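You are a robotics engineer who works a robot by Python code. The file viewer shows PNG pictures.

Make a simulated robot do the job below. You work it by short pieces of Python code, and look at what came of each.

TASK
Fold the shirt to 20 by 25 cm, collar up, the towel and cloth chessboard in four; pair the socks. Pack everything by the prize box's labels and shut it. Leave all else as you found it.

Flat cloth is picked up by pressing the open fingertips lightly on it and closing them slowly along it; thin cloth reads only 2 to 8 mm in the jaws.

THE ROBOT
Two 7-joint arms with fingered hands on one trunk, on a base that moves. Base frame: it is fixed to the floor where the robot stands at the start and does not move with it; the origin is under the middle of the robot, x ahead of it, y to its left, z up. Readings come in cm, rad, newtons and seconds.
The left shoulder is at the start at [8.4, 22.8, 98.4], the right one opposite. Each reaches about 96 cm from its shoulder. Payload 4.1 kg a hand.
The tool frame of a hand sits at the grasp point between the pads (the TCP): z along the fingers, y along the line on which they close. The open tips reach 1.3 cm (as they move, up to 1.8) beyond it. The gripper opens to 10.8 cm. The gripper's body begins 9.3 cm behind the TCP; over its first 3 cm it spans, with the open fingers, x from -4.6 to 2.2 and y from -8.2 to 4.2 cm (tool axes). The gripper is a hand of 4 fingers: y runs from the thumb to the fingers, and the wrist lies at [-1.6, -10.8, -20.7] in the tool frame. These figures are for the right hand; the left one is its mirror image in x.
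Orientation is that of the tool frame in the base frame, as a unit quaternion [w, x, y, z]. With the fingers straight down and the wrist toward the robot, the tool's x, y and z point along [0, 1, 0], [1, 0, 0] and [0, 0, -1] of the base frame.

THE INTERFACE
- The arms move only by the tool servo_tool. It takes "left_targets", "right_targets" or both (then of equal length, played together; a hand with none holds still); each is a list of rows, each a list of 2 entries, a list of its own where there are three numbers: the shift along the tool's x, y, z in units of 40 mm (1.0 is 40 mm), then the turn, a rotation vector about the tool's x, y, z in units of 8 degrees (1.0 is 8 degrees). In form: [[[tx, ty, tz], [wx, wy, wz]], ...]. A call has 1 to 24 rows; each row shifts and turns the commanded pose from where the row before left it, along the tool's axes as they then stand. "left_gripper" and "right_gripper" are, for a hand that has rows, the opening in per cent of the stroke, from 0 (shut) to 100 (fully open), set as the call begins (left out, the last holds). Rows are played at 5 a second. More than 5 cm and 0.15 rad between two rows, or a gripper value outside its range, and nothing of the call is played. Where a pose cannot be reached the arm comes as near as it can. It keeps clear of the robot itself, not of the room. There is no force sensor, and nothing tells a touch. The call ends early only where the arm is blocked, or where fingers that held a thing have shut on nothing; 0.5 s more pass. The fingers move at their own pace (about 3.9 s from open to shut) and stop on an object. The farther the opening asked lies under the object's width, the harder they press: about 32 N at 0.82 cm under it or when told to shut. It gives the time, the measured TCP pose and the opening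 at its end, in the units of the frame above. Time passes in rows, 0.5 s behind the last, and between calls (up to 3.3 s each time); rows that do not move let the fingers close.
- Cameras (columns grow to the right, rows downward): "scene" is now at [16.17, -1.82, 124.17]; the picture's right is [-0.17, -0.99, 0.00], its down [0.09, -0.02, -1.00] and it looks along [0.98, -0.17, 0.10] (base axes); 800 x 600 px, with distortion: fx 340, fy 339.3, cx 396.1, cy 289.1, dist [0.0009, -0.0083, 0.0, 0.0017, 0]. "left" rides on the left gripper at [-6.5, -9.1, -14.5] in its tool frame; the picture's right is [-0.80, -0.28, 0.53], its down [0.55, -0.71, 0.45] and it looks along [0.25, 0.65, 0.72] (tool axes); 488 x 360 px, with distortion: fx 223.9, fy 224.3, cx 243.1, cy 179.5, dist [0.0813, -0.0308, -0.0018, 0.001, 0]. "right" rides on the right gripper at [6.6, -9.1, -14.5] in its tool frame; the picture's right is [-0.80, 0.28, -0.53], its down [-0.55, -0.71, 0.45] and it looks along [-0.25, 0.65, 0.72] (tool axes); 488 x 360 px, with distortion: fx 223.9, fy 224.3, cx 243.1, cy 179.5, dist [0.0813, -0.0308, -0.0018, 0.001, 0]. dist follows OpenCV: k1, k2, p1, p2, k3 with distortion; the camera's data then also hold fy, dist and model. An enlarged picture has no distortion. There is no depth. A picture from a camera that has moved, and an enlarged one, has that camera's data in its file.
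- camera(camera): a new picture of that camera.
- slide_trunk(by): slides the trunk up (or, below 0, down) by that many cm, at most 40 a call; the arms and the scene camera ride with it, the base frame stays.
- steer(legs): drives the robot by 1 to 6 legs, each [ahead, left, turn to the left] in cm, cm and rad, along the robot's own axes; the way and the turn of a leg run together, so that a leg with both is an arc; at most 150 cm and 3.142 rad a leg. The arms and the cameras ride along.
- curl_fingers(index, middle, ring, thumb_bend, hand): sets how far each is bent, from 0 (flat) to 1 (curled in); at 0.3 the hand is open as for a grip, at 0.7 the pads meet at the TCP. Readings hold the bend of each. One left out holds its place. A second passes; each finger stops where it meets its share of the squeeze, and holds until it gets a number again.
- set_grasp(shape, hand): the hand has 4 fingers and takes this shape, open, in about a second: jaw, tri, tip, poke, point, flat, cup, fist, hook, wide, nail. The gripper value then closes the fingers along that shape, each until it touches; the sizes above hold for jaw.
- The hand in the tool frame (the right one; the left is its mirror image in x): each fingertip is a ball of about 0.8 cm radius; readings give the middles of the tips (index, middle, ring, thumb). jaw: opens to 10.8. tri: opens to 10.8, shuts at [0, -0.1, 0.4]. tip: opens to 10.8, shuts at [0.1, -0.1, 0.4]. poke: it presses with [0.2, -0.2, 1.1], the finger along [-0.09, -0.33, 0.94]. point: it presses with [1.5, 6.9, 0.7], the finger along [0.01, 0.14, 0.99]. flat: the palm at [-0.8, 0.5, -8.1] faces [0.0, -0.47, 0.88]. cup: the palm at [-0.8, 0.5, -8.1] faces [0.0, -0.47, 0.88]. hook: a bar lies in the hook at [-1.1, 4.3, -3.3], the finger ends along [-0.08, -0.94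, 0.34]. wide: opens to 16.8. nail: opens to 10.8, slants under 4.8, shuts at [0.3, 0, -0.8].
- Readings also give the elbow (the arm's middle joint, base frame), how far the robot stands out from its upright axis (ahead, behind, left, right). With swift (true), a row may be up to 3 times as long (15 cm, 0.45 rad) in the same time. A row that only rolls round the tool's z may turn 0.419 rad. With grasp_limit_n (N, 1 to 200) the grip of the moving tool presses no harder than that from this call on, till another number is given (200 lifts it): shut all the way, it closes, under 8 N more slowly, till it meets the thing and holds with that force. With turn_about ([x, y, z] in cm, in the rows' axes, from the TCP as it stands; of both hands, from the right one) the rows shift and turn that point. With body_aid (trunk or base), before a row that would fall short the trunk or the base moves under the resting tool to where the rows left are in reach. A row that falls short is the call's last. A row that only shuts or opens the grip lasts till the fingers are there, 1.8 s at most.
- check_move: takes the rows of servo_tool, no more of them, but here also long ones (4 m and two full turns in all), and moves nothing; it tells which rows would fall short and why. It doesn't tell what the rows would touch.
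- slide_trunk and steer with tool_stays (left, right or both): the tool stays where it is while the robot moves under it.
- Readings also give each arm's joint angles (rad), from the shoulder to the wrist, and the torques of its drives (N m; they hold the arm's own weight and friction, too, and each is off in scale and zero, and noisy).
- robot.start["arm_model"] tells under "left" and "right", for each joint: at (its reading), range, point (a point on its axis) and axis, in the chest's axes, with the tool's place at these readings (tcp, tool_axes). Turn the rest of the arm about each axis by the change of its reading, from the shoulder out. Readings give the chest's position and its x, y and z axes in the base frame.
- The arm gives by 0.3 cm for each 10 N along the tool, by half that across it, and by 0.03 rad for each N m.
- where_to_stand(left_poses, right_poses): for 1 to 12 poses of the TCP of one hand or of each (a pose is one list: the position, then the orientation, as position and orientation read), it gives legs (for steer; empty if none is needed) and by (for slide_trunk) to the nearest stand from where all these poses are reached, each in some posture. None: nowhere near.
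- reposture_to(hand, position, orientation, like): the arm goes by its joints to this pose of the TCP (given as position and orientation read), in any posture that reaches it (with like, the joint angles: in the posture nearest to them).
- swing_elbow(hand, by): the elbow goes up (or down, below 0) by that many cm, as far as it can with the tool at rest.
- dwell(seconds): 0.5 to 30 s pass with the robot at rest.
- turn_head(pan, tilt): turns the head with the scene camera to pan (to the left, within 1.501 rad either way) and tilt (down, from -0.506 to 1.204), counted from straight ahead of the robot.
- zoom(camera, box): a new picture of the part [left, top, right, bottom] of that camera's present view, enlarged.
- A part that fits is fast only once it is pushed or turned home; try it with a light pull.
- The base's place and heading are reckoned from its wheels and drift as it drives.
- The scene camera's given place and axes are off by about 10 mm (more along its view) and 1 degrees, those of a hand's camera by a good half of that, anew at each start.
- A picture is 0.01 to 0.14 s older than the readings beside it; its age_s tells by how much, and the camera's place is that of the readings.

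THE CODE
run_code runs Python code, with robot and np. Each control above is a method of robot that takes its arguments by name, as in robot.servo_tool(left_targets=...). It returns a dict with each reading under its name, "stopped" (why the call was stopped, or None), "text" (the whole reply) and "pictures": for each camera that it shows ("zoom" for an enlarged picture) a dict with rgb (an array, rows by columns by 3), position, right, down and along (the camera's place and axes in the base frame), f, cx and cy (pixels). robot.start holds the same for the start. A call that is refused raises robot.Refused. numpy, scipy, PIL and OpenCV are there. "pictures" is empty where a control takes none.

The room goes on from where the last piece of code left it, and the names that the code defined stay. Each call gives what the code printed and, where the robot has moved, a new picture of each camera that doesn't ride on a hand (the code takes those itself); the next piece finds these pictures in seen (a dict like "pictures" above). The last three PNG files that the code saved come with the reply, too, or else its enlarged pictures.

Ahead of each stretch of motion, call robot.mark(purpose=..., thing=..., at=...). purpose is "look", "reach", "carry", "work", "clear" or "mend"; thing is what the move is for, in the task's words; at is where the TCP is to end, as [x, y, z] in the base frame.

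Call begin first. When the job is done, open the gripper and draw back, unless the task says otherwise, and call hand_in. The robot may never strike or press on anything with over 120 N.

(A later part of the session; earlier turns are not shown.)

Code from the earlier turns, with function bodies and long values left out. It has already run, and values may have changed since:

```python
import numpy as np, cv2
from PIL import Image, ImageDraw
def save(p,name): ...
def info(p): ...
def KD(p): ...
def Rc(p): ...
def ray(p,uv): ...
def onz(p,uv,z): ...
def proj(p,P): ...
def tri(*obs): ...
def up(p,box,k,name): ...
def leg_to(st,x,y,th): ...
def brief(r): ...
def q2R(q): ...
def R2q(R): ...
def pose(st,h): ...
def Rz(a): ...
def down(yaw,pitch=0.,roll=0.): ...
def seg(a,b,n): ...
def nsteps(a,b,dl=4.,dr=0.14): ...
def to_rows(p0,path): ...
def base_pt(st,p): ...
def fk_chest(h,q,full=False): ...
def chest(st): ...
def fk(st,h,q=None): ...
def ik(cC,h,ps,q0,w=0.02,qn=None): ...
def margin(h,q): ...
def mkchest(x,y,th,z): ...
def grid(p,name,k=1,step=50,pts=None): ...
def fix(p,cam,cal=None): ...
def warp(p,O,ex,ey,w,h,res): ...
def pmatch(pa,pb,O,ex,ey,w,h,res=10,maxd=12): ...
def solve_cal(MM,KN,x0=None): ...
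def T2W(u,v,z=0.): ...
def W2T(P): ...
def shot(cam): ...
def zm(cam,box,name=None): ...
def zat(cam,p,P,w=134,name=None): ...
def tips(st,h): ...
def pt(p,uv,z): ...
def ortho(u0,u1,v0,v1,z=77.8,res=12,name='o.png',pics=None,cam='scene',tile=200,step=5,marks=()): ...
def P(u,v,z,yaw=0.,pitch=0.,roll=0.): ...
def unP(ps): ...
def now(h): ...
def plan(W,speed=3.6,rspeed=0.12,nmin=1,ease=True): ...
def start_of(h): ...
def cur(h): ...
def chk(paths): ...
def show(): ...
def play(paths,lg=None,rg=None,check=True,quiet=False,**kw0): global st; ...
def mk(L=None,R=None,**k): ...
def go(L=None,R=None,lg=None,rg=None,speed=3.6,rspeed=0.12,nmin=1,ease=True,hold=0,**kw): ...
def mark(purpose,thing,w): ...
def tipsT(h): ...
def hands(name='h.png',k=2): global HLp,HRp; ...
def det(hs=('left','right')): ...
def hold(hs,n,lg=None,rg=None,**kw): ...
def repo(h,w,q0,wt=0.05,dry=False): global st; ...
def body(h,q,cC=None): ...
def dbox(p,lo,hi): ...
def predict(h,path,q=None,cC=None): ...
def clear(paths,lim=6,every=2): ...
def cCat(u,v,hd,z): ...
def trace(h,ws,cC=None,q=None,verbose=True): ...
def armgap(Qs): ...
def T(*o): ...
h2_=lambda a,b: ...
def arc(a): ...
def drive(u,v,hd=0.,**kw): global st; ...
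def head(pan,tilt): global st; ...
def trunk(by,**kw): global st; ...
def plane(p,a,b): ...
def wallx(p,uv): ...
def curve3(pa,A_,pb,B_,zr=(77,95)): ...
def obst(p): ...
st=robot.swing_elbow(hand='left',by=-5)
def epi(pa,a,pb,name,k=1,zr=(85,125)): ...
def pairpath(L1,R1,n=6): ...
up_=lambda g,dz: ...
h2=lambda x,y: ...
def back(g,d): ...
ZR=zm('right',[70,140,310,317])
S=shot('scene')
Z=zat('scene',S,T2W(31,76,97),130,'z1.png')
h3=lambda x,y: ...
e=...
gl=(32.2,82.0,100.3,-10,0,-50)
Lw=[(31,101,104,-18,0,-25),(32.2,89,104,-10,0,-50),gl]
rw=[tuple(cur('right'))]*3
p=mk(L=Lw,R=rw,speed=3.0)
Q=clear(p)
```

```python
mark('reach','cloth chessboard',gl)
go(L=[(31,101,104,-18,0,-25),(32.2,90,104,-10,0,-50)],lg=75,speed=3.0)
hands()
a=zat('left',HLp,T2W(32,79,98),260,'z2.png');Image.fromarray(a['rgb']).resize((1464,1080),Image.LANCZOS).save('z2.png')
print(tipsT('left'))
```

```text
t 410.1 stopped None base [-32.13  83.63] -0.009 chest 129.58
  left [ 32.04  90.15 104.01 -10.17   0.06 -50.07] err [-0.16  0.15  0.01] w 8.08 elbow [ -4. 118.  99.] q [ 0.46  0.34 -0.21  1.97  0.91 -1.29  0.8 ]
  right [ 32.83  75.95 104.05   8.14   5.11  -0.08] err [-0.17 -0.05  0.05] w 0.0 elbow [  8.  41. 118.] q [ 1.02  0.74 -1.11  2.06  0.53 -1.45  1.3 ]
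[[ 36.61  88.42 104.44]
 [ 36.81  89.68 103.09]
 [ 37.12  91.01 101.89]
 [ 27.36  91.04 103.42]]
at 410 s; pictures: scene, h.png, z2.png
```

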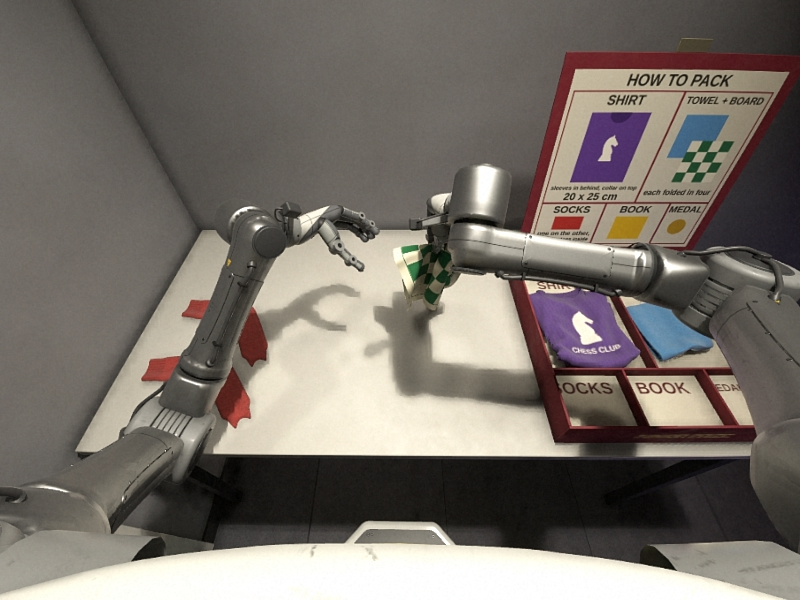

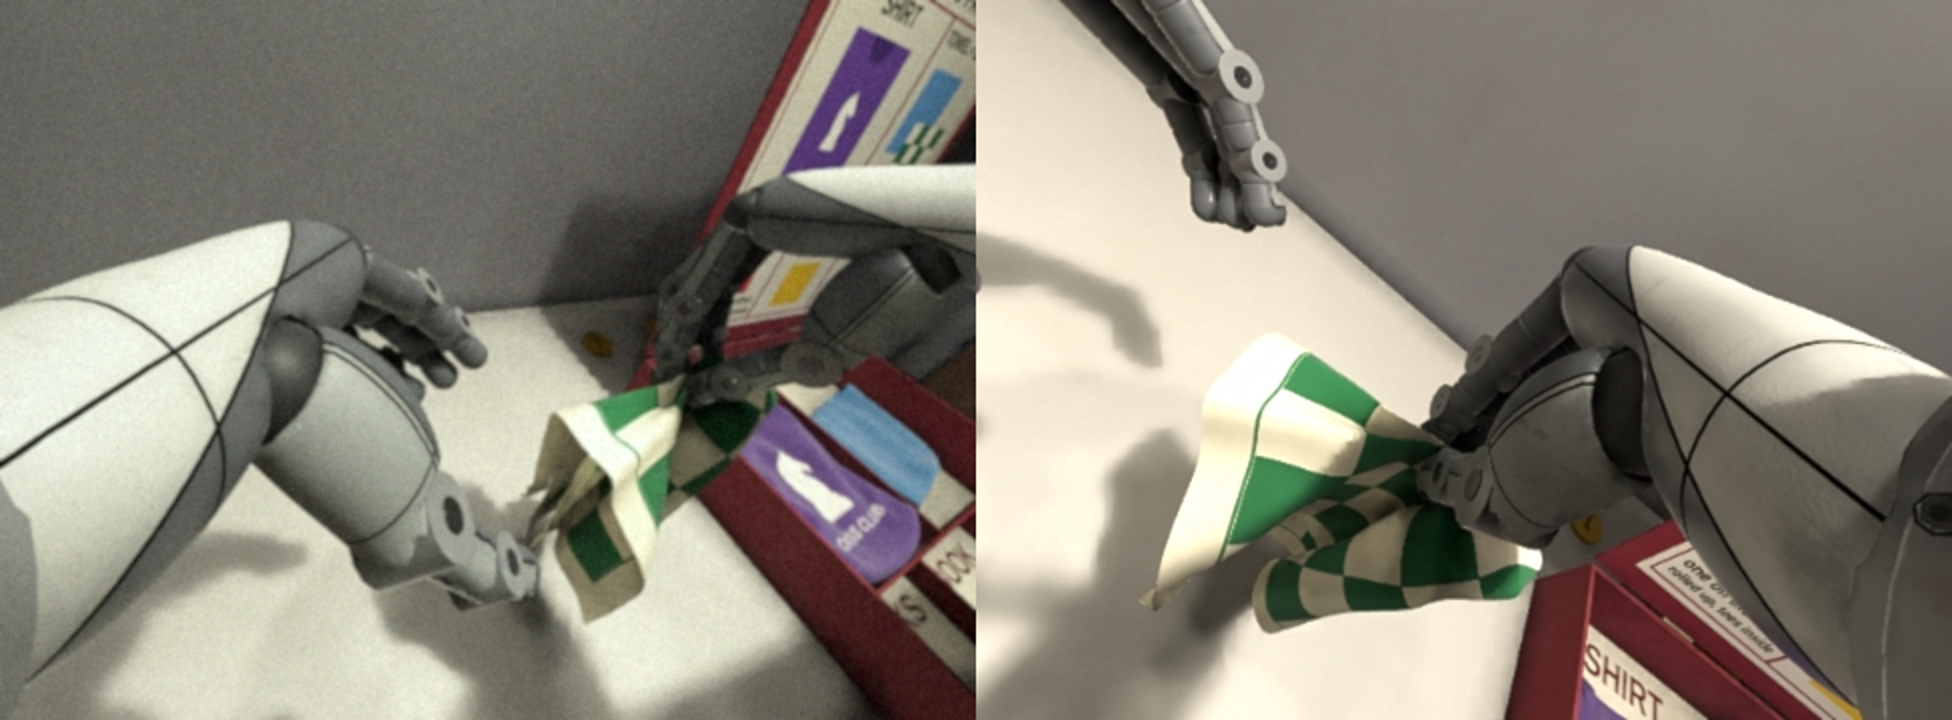

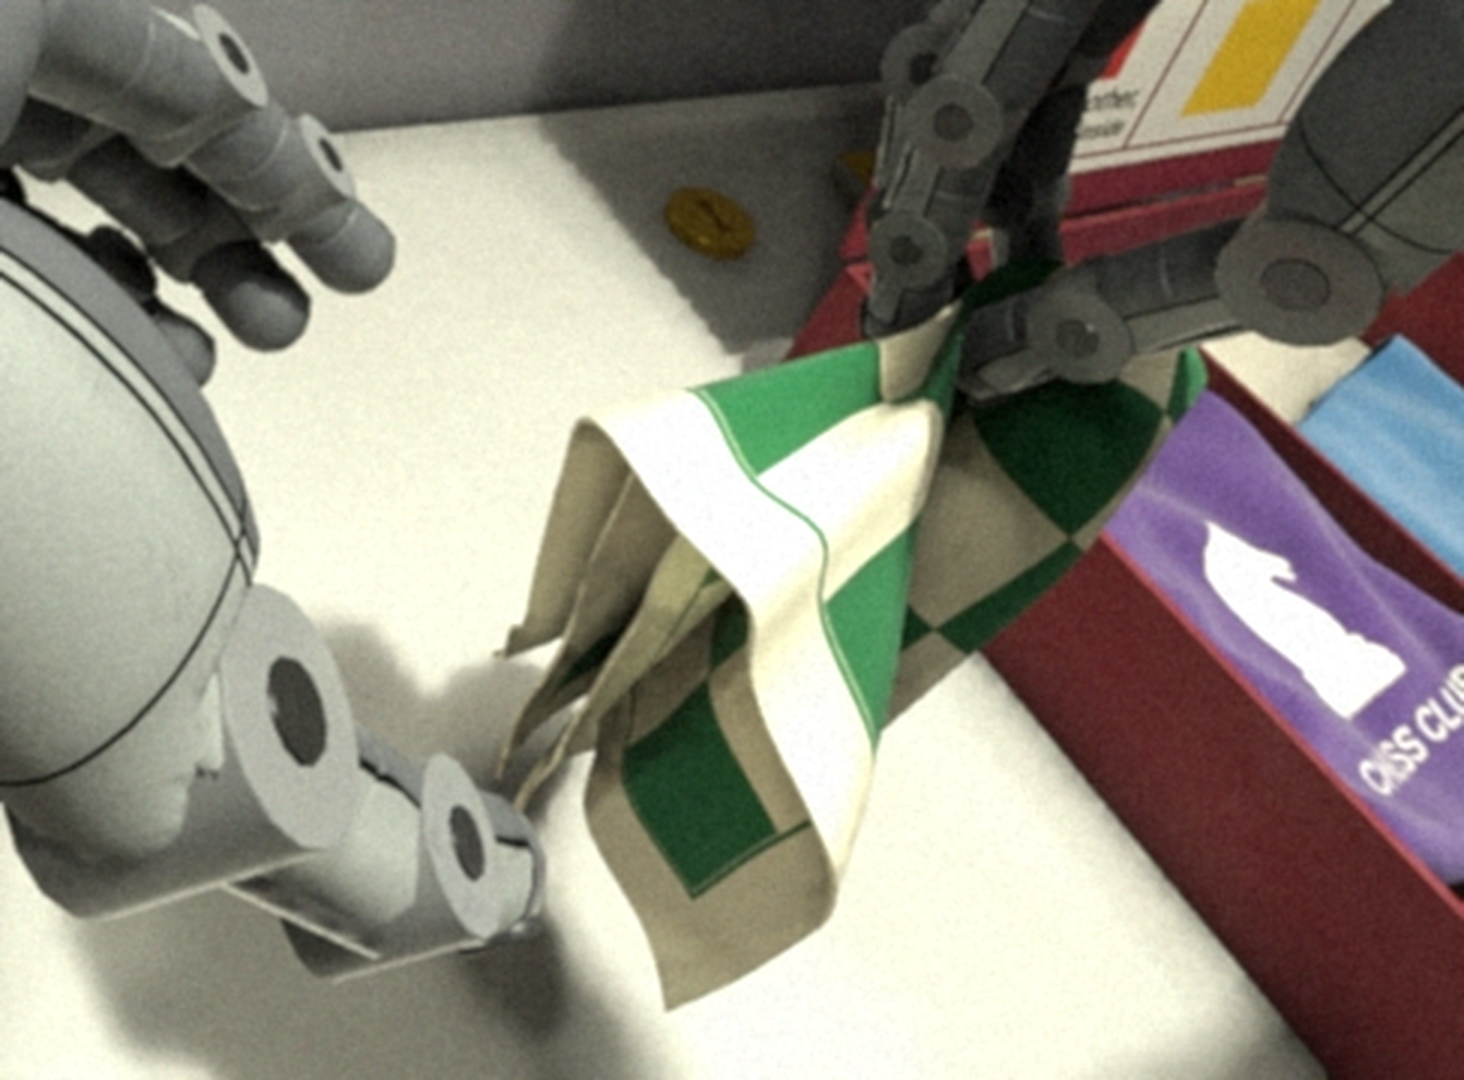

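```python
gl=(32.6,81.6,100.9,-10,0,-50)
go(L=[(32.2,84.5,102,-10,0,-50),(32.2,81.6,100.9,-10,0,-50)],speed=2.2,quiet=True)
try: go(L=[gl],lg=0,nmin=6,hold=9,quiet=True)
except RuntimeError as e: print(e)
print(now('left'),st['left_width'],tipsT('left'))
hands()
S=shot('scene');Z=zat('scene',S,T2W(31,77,97),130,'z1.png')
```

```text
[ 32.43  81.66 100.88 -10.17   0.06 -50.07] 0.0 [[ 32.52  80.56 101.34]
 [ 32.86  81.65  99.87]
 [ 32.85  83.3   98.64]
 [ 31.2   81.62 100.67]]
at 421 s; pictures: scene, h.png, z1.png
```

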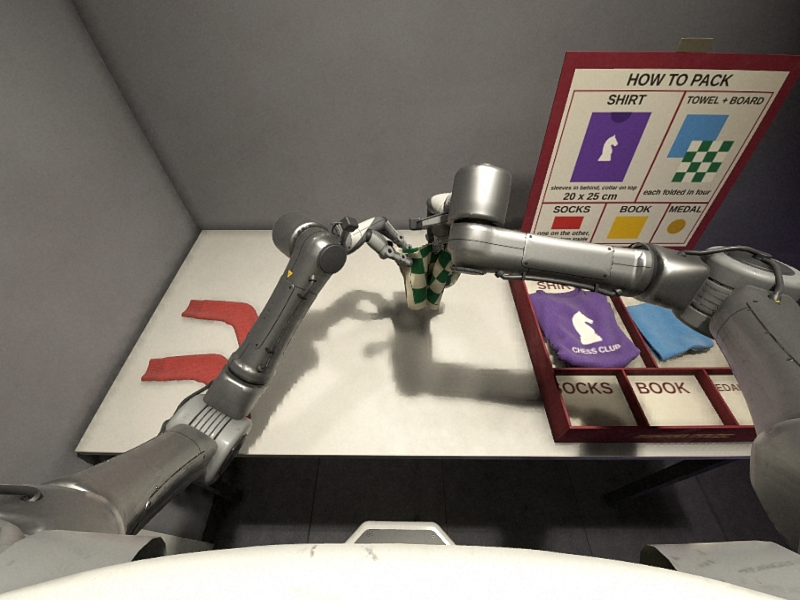

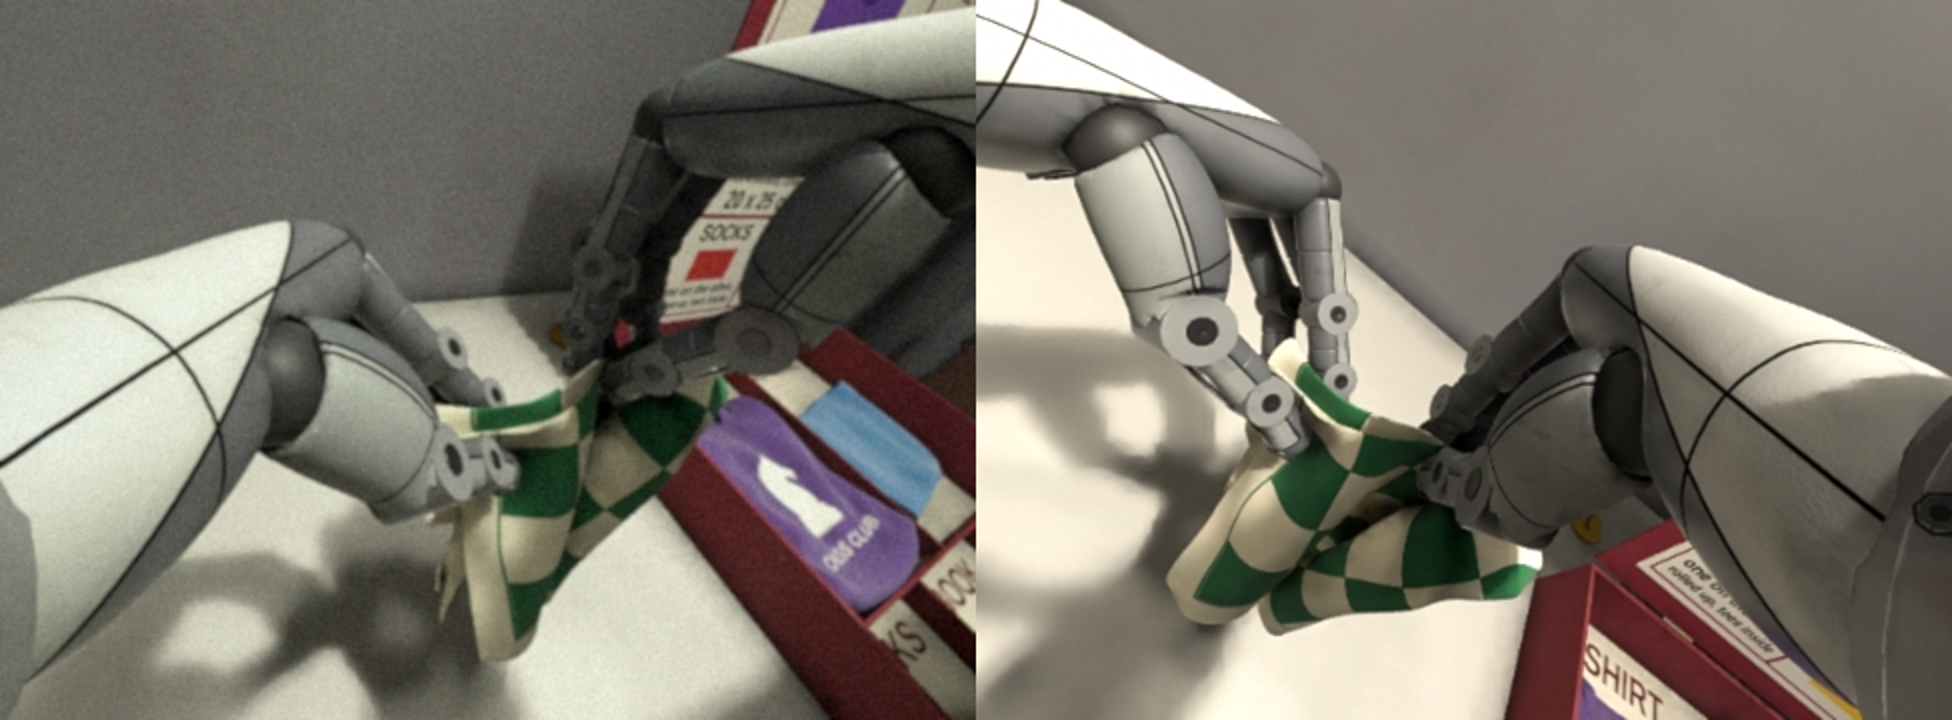

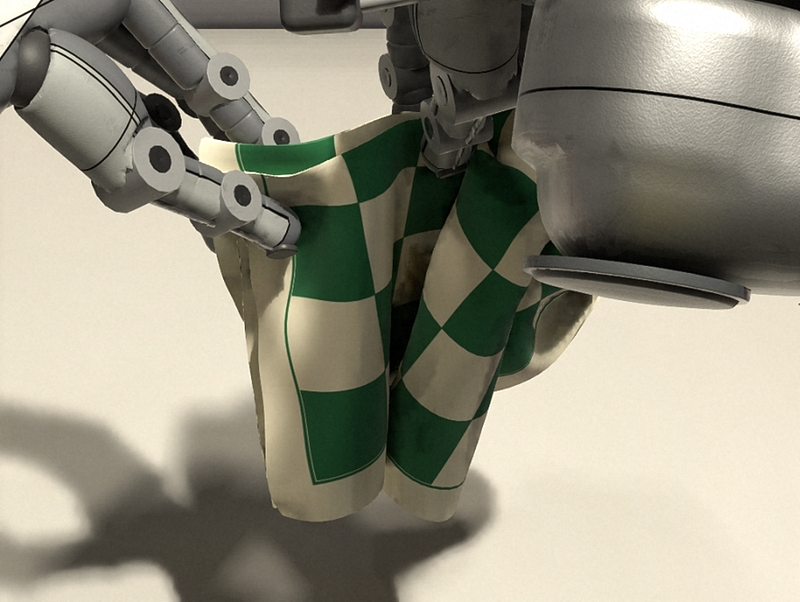

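```python
mark('work','cloth chessboard',(32.8,70,101.4))
try:
    go(R=[(33,74.6,101.8,6,3,2)],speed=1.3,quiet=True)
    hold(('right',),2,grasp_limit_n=3,quiet=True)
    print(st['right_width'],st['right_bend'],tipsT('right'))
    go(R=[(32.8,72.4,101.5,5,2,4)],speed=0.7,quiet=True)
except RuntimeError as e: print(e)
print(now('right'),st['right_width'],st['right_bend'],now('left'))
hands()
S=shot('scene');Z=zat('scene',S,T2W(31,77,97),130,'z1.png')
```

```text
0.0 [0.68, 0.69, 0.72, 0.7] [[ 33.28  75.6  101.51]
 [ 33.55  73.68 101.34]
 [ 33.22  71.86 101.85]
 [ 31.69  74.67 101.49]]
[ 32.6   72.6  101.6    5.22   1.99   4.43] 0.0 [0.68, 0.7, 0.72, 0.7] [ 32.46  81.36 100.83 -10.18   0.03 -49.93]
at 427 s; pictures: scene, h.png, z1.png
```

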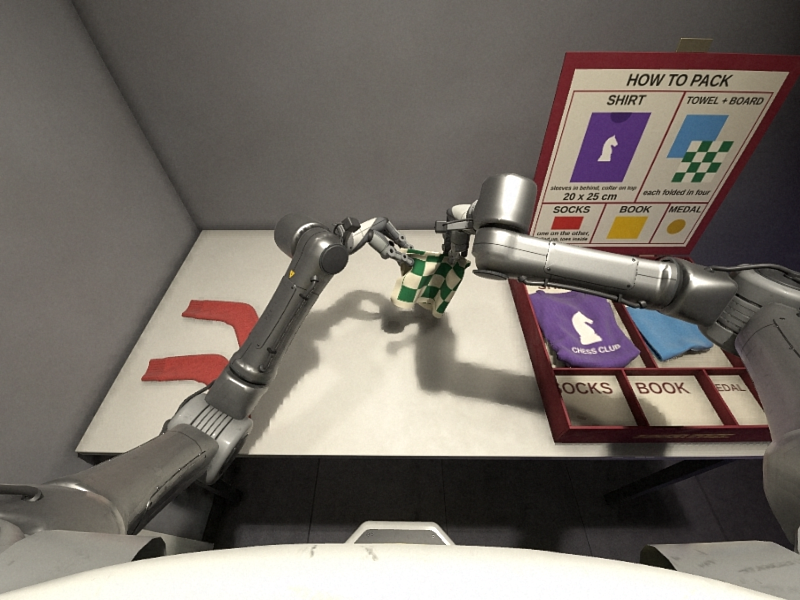

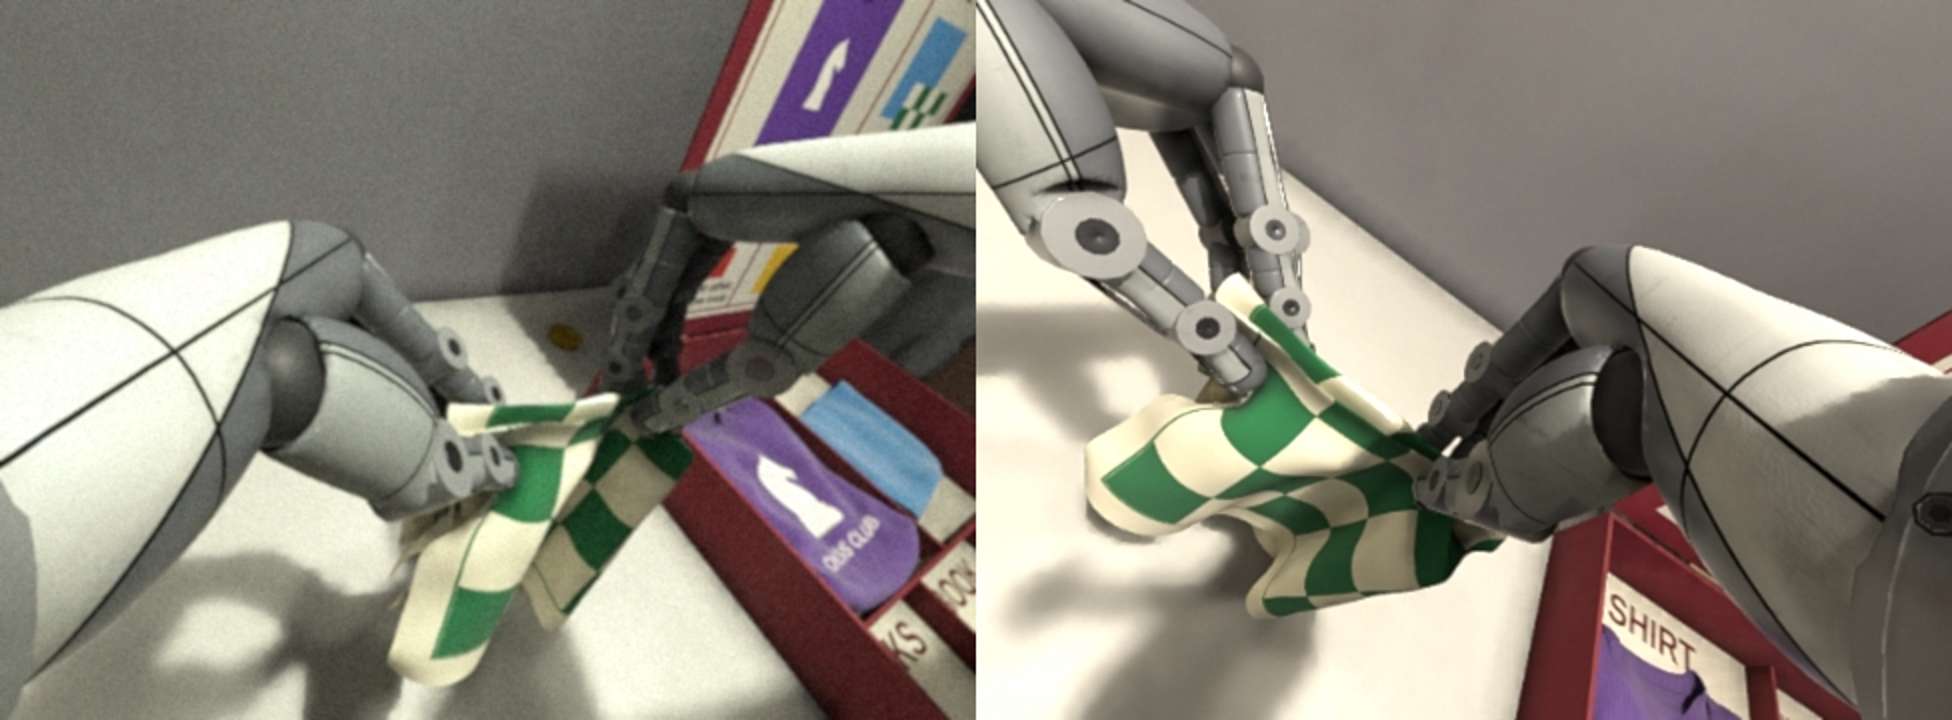

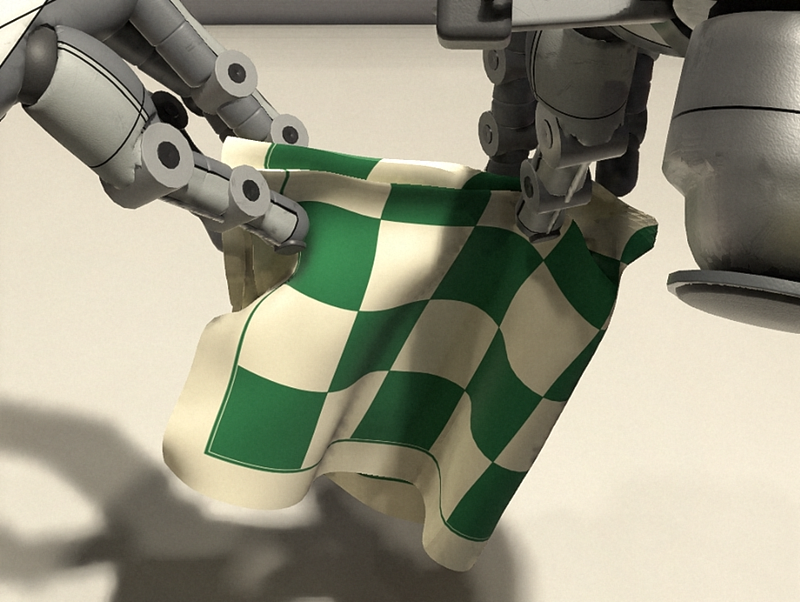

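```python
mark('carry','cloth chessboard',(24,13,84))
hold(('right',),1,grasp_limit_n=200,quiet=True)
go(L=[(33,81.5,104,-10,3,-52)],R=[(33.2,73.0,106.2,5,5,3)],speed=1.6,hold=1)
hands()
S=shot('scene');Z=zat('scene',S,T2W(31,77,101),130,'z1.png')
```

```text
t 429.9 stopped None base [-32.13  83.63] -0.009 chest 129.61
  left [ 32.9   81.46 104.01  -9.89   3.   -52.14] err [-0.1  -0.04  0.01] w 0.0 elbow [ -3. 113.  98.] q [ 0.5   0.22 -0.34  1.91  0.75 -1.17  0.86]
  right [ 33.06  72.94 106.15   5.17   5.03   2.81] err [-0.14 -0.06 -0.05] w 0.0 elbow [  6.  39. 119.] q [ 1.    0.82 -1.05  2.1   0.58 -1.44  1.32]
at 432 s; pictures: scene, h.png, z1.png
```

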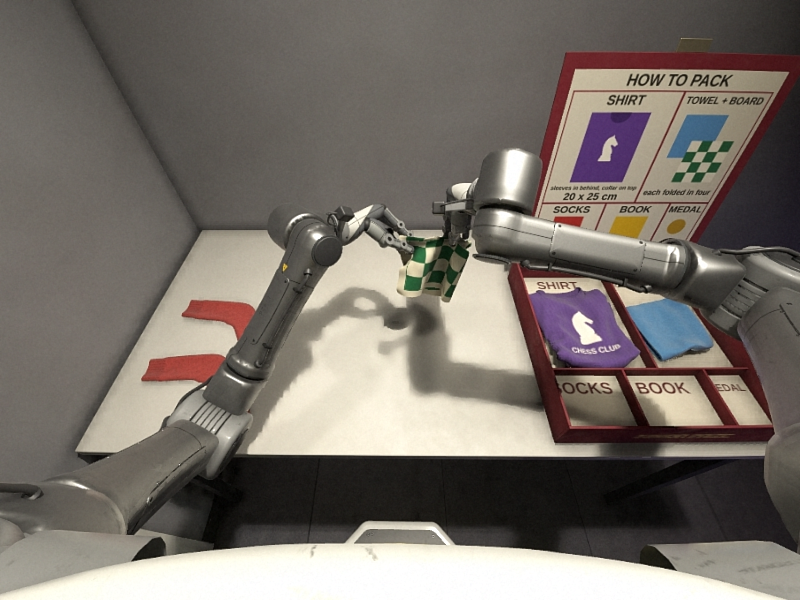

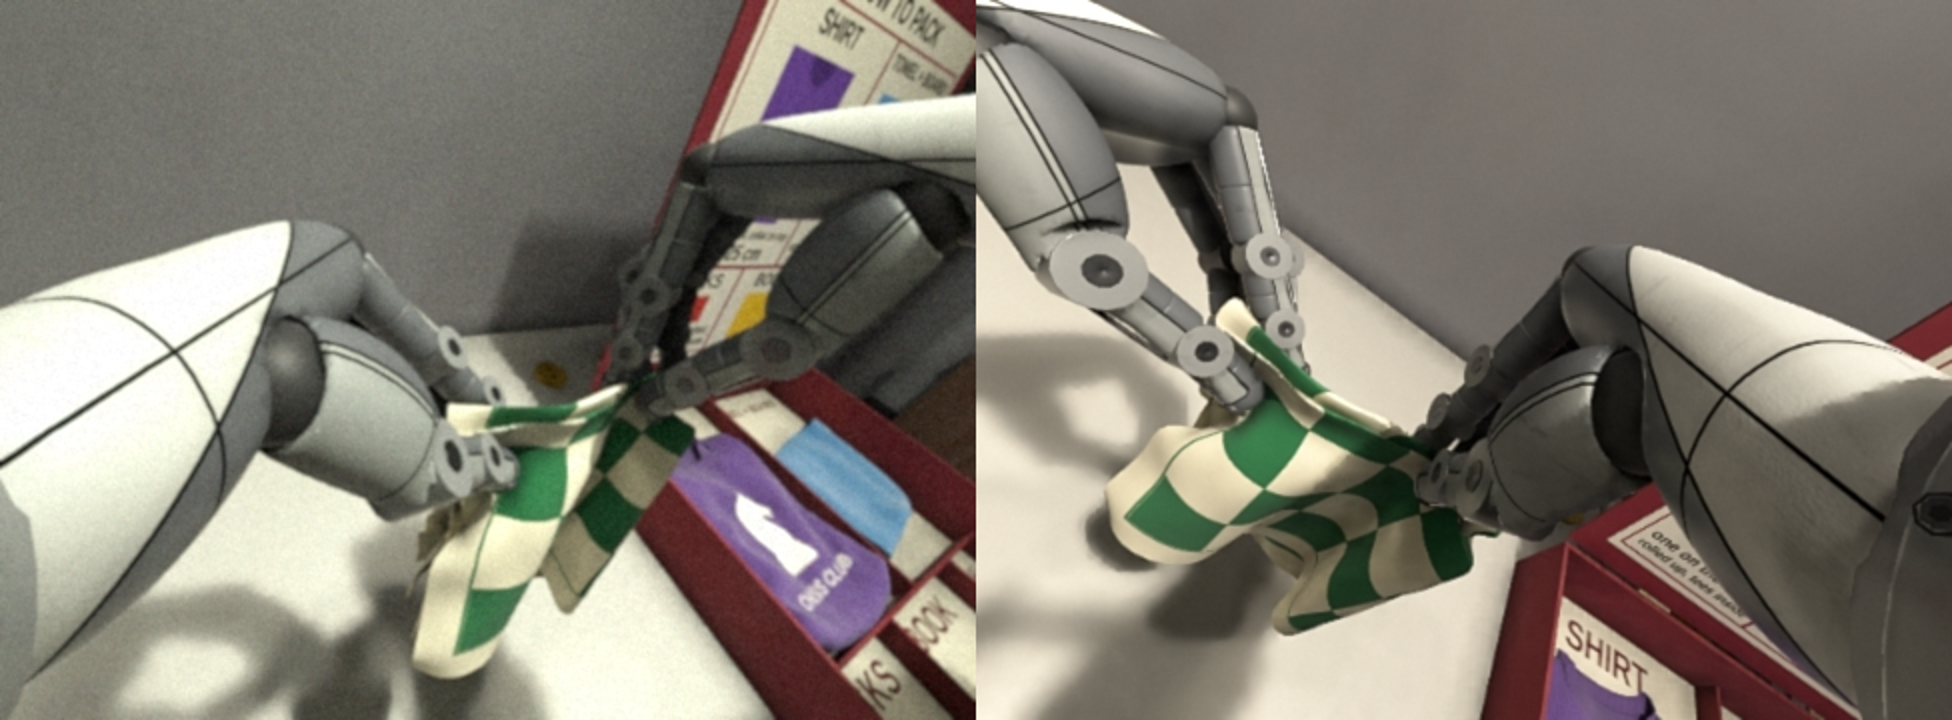

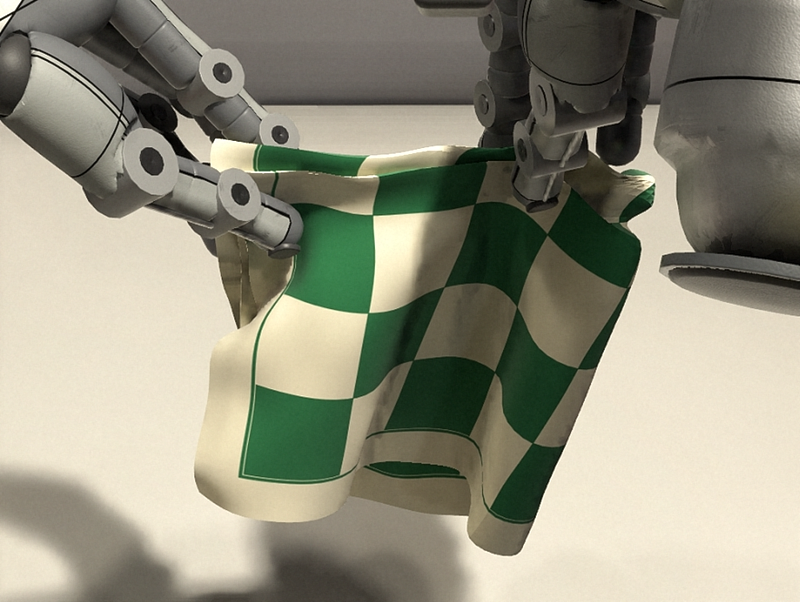

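```python
drive(-32,31)
hands()
o=ortho(10,52,0,40,z=79.0,res=20,name='o.png')
```

```text
t 439.0 stopped None base [-32.22  32.58] 0.005 chest 129.61
  left [ 32.99  30.94 104.01  -9.24   3.03 -52.11] err [0. 0. 0.] w 0.0 elbow [-3. 62. 98.] q [ 0.5   0.22 -0.34  1.91  0.75 -1.17  0.86]
  right [ 33.23  22.42 106.22   5.98   5.22   2.78] err [0. 0. 0.] w 0.0 elbow [  7. -12. 119.] q [ 1.    0.82 -1.05  2.1   0.58 -1.44  1.32]
at 441 s; pictures: scene, h.png, o.png
```

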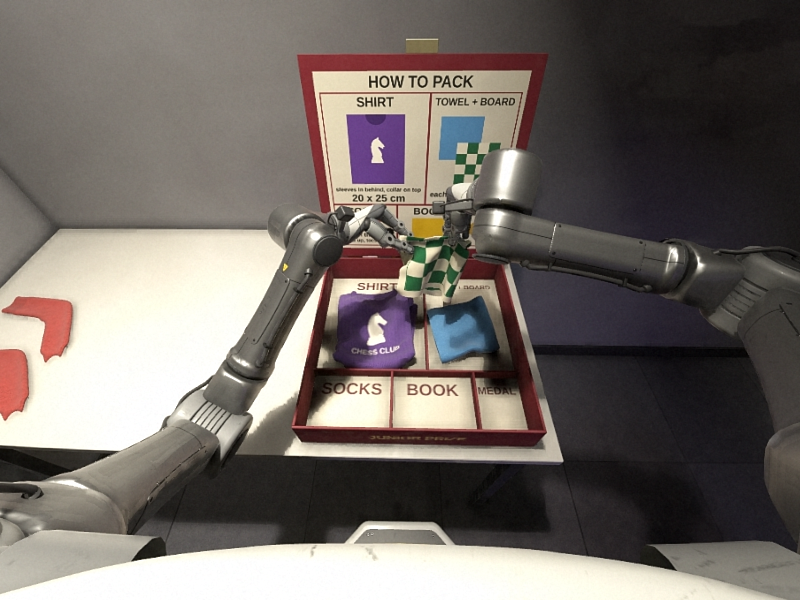

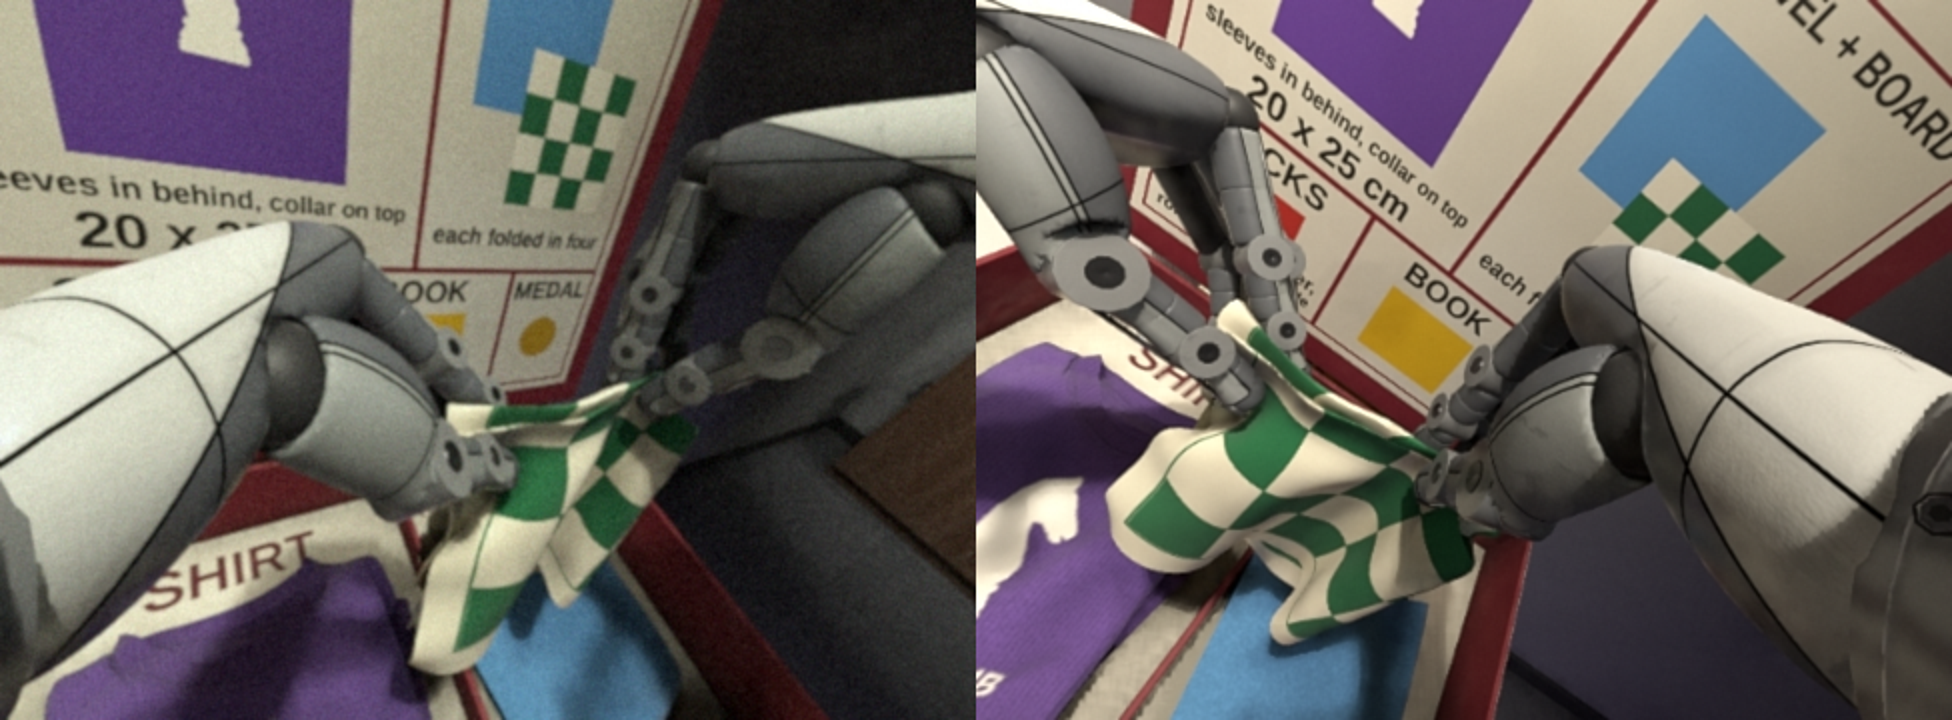

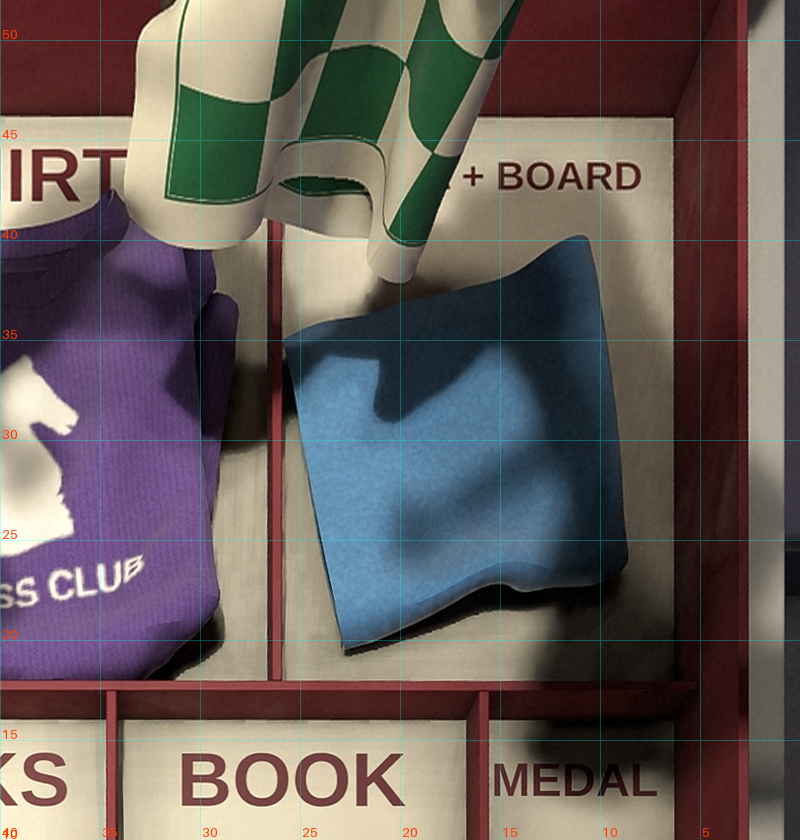

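```python
base=[(38,24,101,6),(42.5,21.4,93.5,12),(40,21.4,90.6,15),(34.5,21.4,87,18),(29.5,21.4,84.8,18),(26.5,21.4,84.0,18)]
Lw=[(u,v,z,-9,pi,-52) for u,v,z,pi in base]
dz=[2.1,2.0,1.9,1.7,1.5,1.4];du=[0.2,0.2,0.0,-0.4,-0.7,-0.8]
Rw=[(u+a_,v-8.6,z+b_,6,pi+2,3) for (u,v,z,pi),a_,b_ in zip(base,du,dz)]
p=mk(L=Lw,R=Rw,speed=2.3);print(chk(p),len(p['left']));Q=clear(p,every=1);armgap(Q)
print([round(float(np.linalg.norm(a[0]-b[0])),1) for a,b in zip(p['left'],p['right'])])
```

```text
(True, 'every row is in reach') 18
 clear left {('palm', 'lid'): (4.3, 8), ('fore', 'box'): (2.0, 17), ('wrist', 'box'): (5.1, 17)} end q [ 0.18  0.03 -0.57  1.6   0.62 -0.51  0.38] min margin 0.43
 clear right {('fore', 'box'): (5.3, 17), ('thenar', 'box'): (5.5, 17)} end q [ 0.29  0.84 -1.    1.97 -0.3  -0.91  1.39] min margin 0.43
 arm gap (8.6, 'cam', 'cam', 0)
[8.8, 8.8, 8.8, 8.9, 8.9, 8.8, 8.8, 8.8, 8.8, 8.8, 8.8, 8.8, 8.8, 8.8, 8.8, 8.8, 8.8, 8.7]
at 445 s; pictures: scene
```

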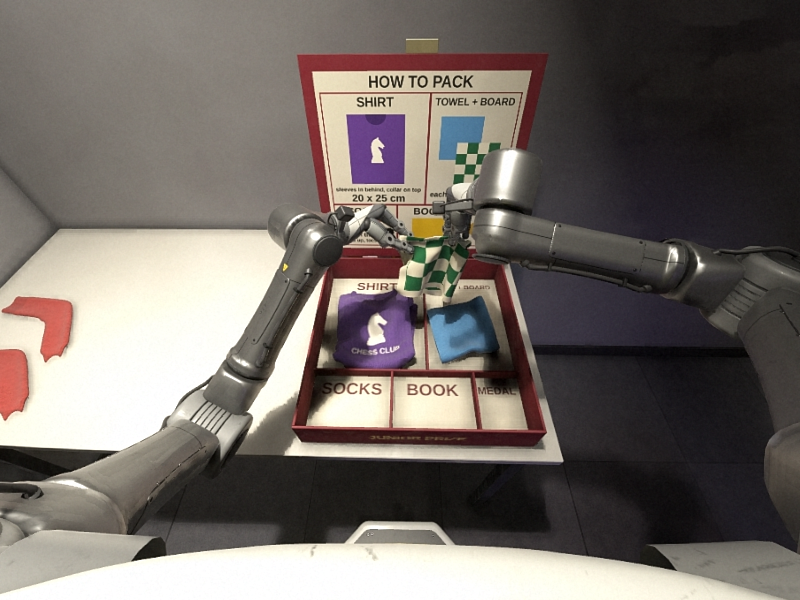

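```python
lp=[4,8,9,9,8,7];lr=[-52,-52,-51,-50,-48,-47]
Lw=[(u,v,z,-9,a_,b_) for (u,v,z,pi),a_,b_ in zip(base,lp,lr)]
Rw=[(u+a_,v-8.6,z+b_,6,pi-2,3) for (u,v,z,pi),a_,b_ in zip(base,du,dz)]
p=mk(L=Lw,R=Rw,speed=2.3);print(chk(p),len(p['left']));Q=clear(p,every=1);armgap(Q)
mark('carry','cloth chessboard',Rw[-1])
play(p)
hands()
o=ortho(10,52,0,40,z=80,res=20,name='o.png')
```

```text
(True, 'every row is in reach') 18
 clear left {('palm', 'lid'): (4.0, 8), ('fore', 'box'): (3.3, 15)} end q [ 0.22 -0.01 -0.55  1.63  0.43 -0.76  0.61] min margin 0.39
 clear right {('thenar', 'box'): (5.9, 17)} end q [ 0.34  0.85 -1.03  1.99 -0.18 -0.96  1.36] min margin 0.44
 arm gap (8.2, 'cam', 'cam', 17)
t 453.4 stopped None base [-32.22  32.58] 0.005 chest 129.58
  left [ 26.57  21.35  84.02  -8.84   6.99 -46.87] err [ 0.07 -0.05  0.02] w 0.0 elbow [-12.  58.  93.] q [ 0.29  0.12 -0.71  1.63  0.37 -0.66  0.85]
  right [25.66 12.86 85.5   5.84 15.88  2.95] err [-0.04  0.06  0.1 ] w 0.0 elbow [-11. -18. 105.] q [ 0.35  0.86 -1.03  2.   -0.17 -0.98  1.36]
at 454 s; pictures: scene, h.png, o.png
```

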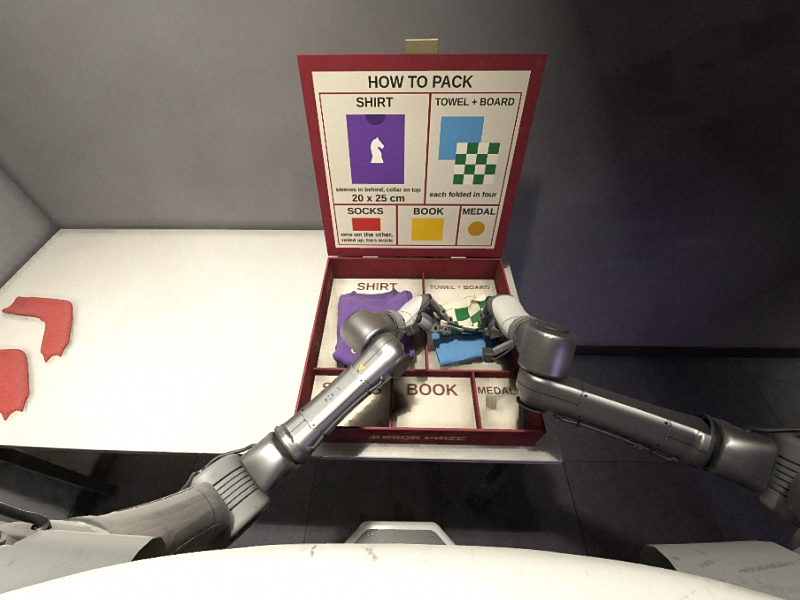

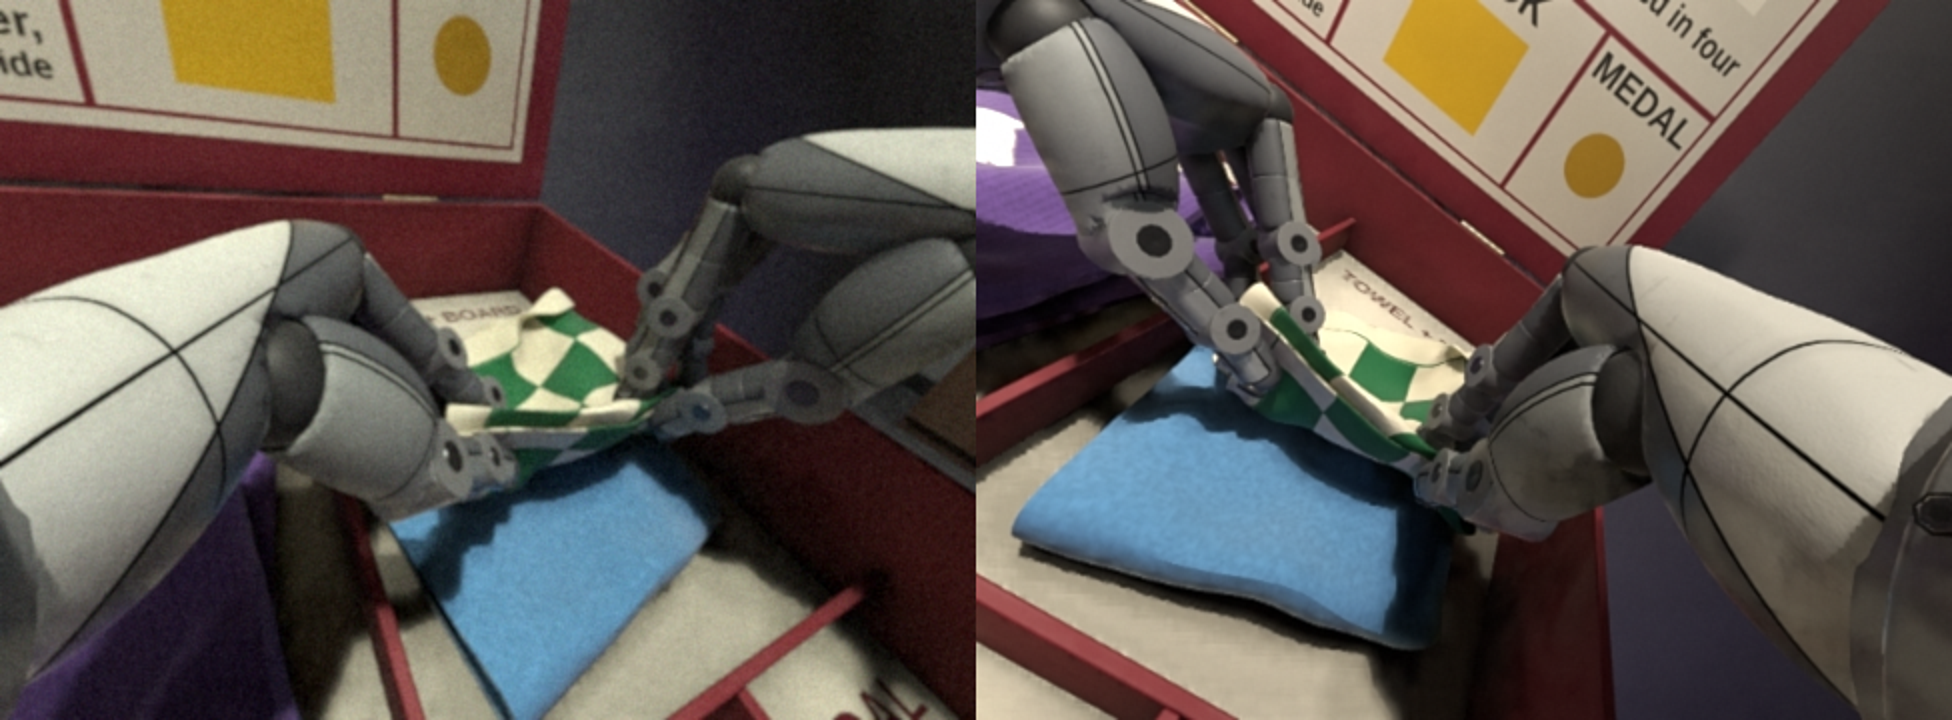

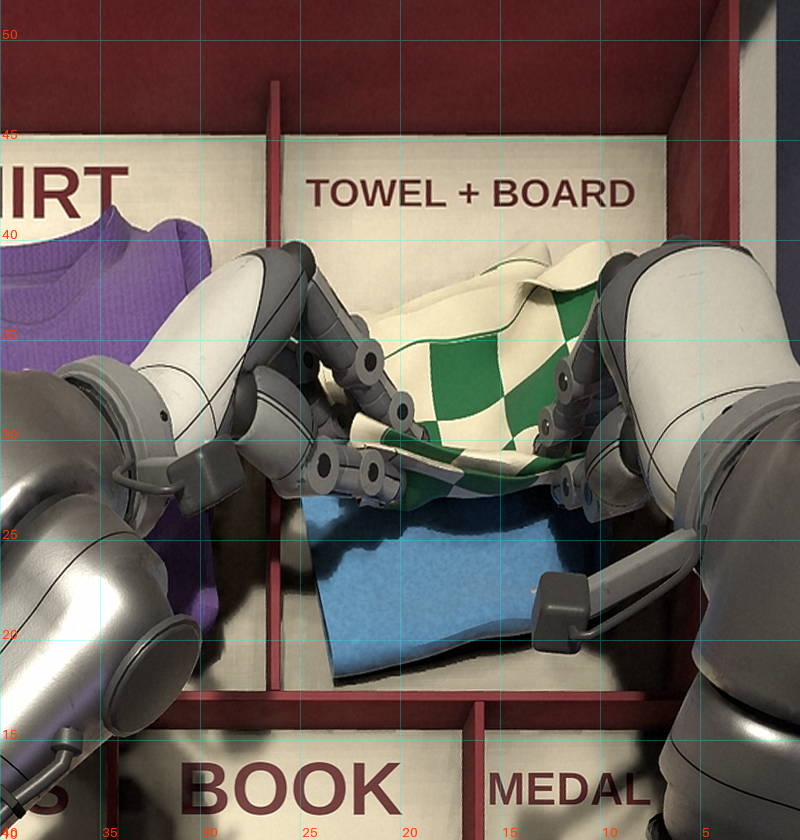

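```python
mark('clear','cloth chessboard',(22,8,100))
hold(('left','right'),4,lg=32,rg=32,quiet=True)
Lw=[(24.2,21.6,84.6,-9,7,-46),(22.5,23,89,-9,6,-42),(23,36,100,-12,4,-20)]
Rw=[(23.4,12.8,85.5,6,16,3),(22,12.5,90,6,12,2),(23,4,100,6,5,0)]
p=mk(L=Lw,R=Rw,speed=2.8);print(chk(p));Q=clear(p,every=1);armgap(Q)
play(p)
hands()
o=ortho(10,52,0,40,z=80.3,res=24,name='o.png')
```

```text
(True, 'every row is in reach')
 clear left {('fore', 'box'): (3.3, 0)} end q [ 0.44  0.38 -0.63  2.23  0.37 -1.52  0.91] min margin 0.28
 clear right {('thenar', 'box'): (5.9, 0)} end q [ 0.51  1.26 -0.88  2.36  0.45 -1.17  1.22] min margin 0.15
 arm gap (7.9, 'cam', 'cam', 2)
t 458.2 stopped None base [-32.22  32.58] 0.005 chest 129.61
  left [ 22.99  36.02  99.96 -11.76   4.02 -19.81] err [-0.01  0.02 -0.04] w 3.44 elbow [ -4.  71. 100.] q [ 0.49  0.48 -0.72  2.25  0.39 -1.46  1.04]
  right [ 22.97   4.01 100.09   6.19   4.94   0.01] err [-0.03  0.01  0.09] w 3.46 elbow [-10. -26. 120.] q [ 0.51  1.26 -0.87  2.37  0.46 -1.17  1.22]
at 458 s; pictures: scene, h.png, o.png
```

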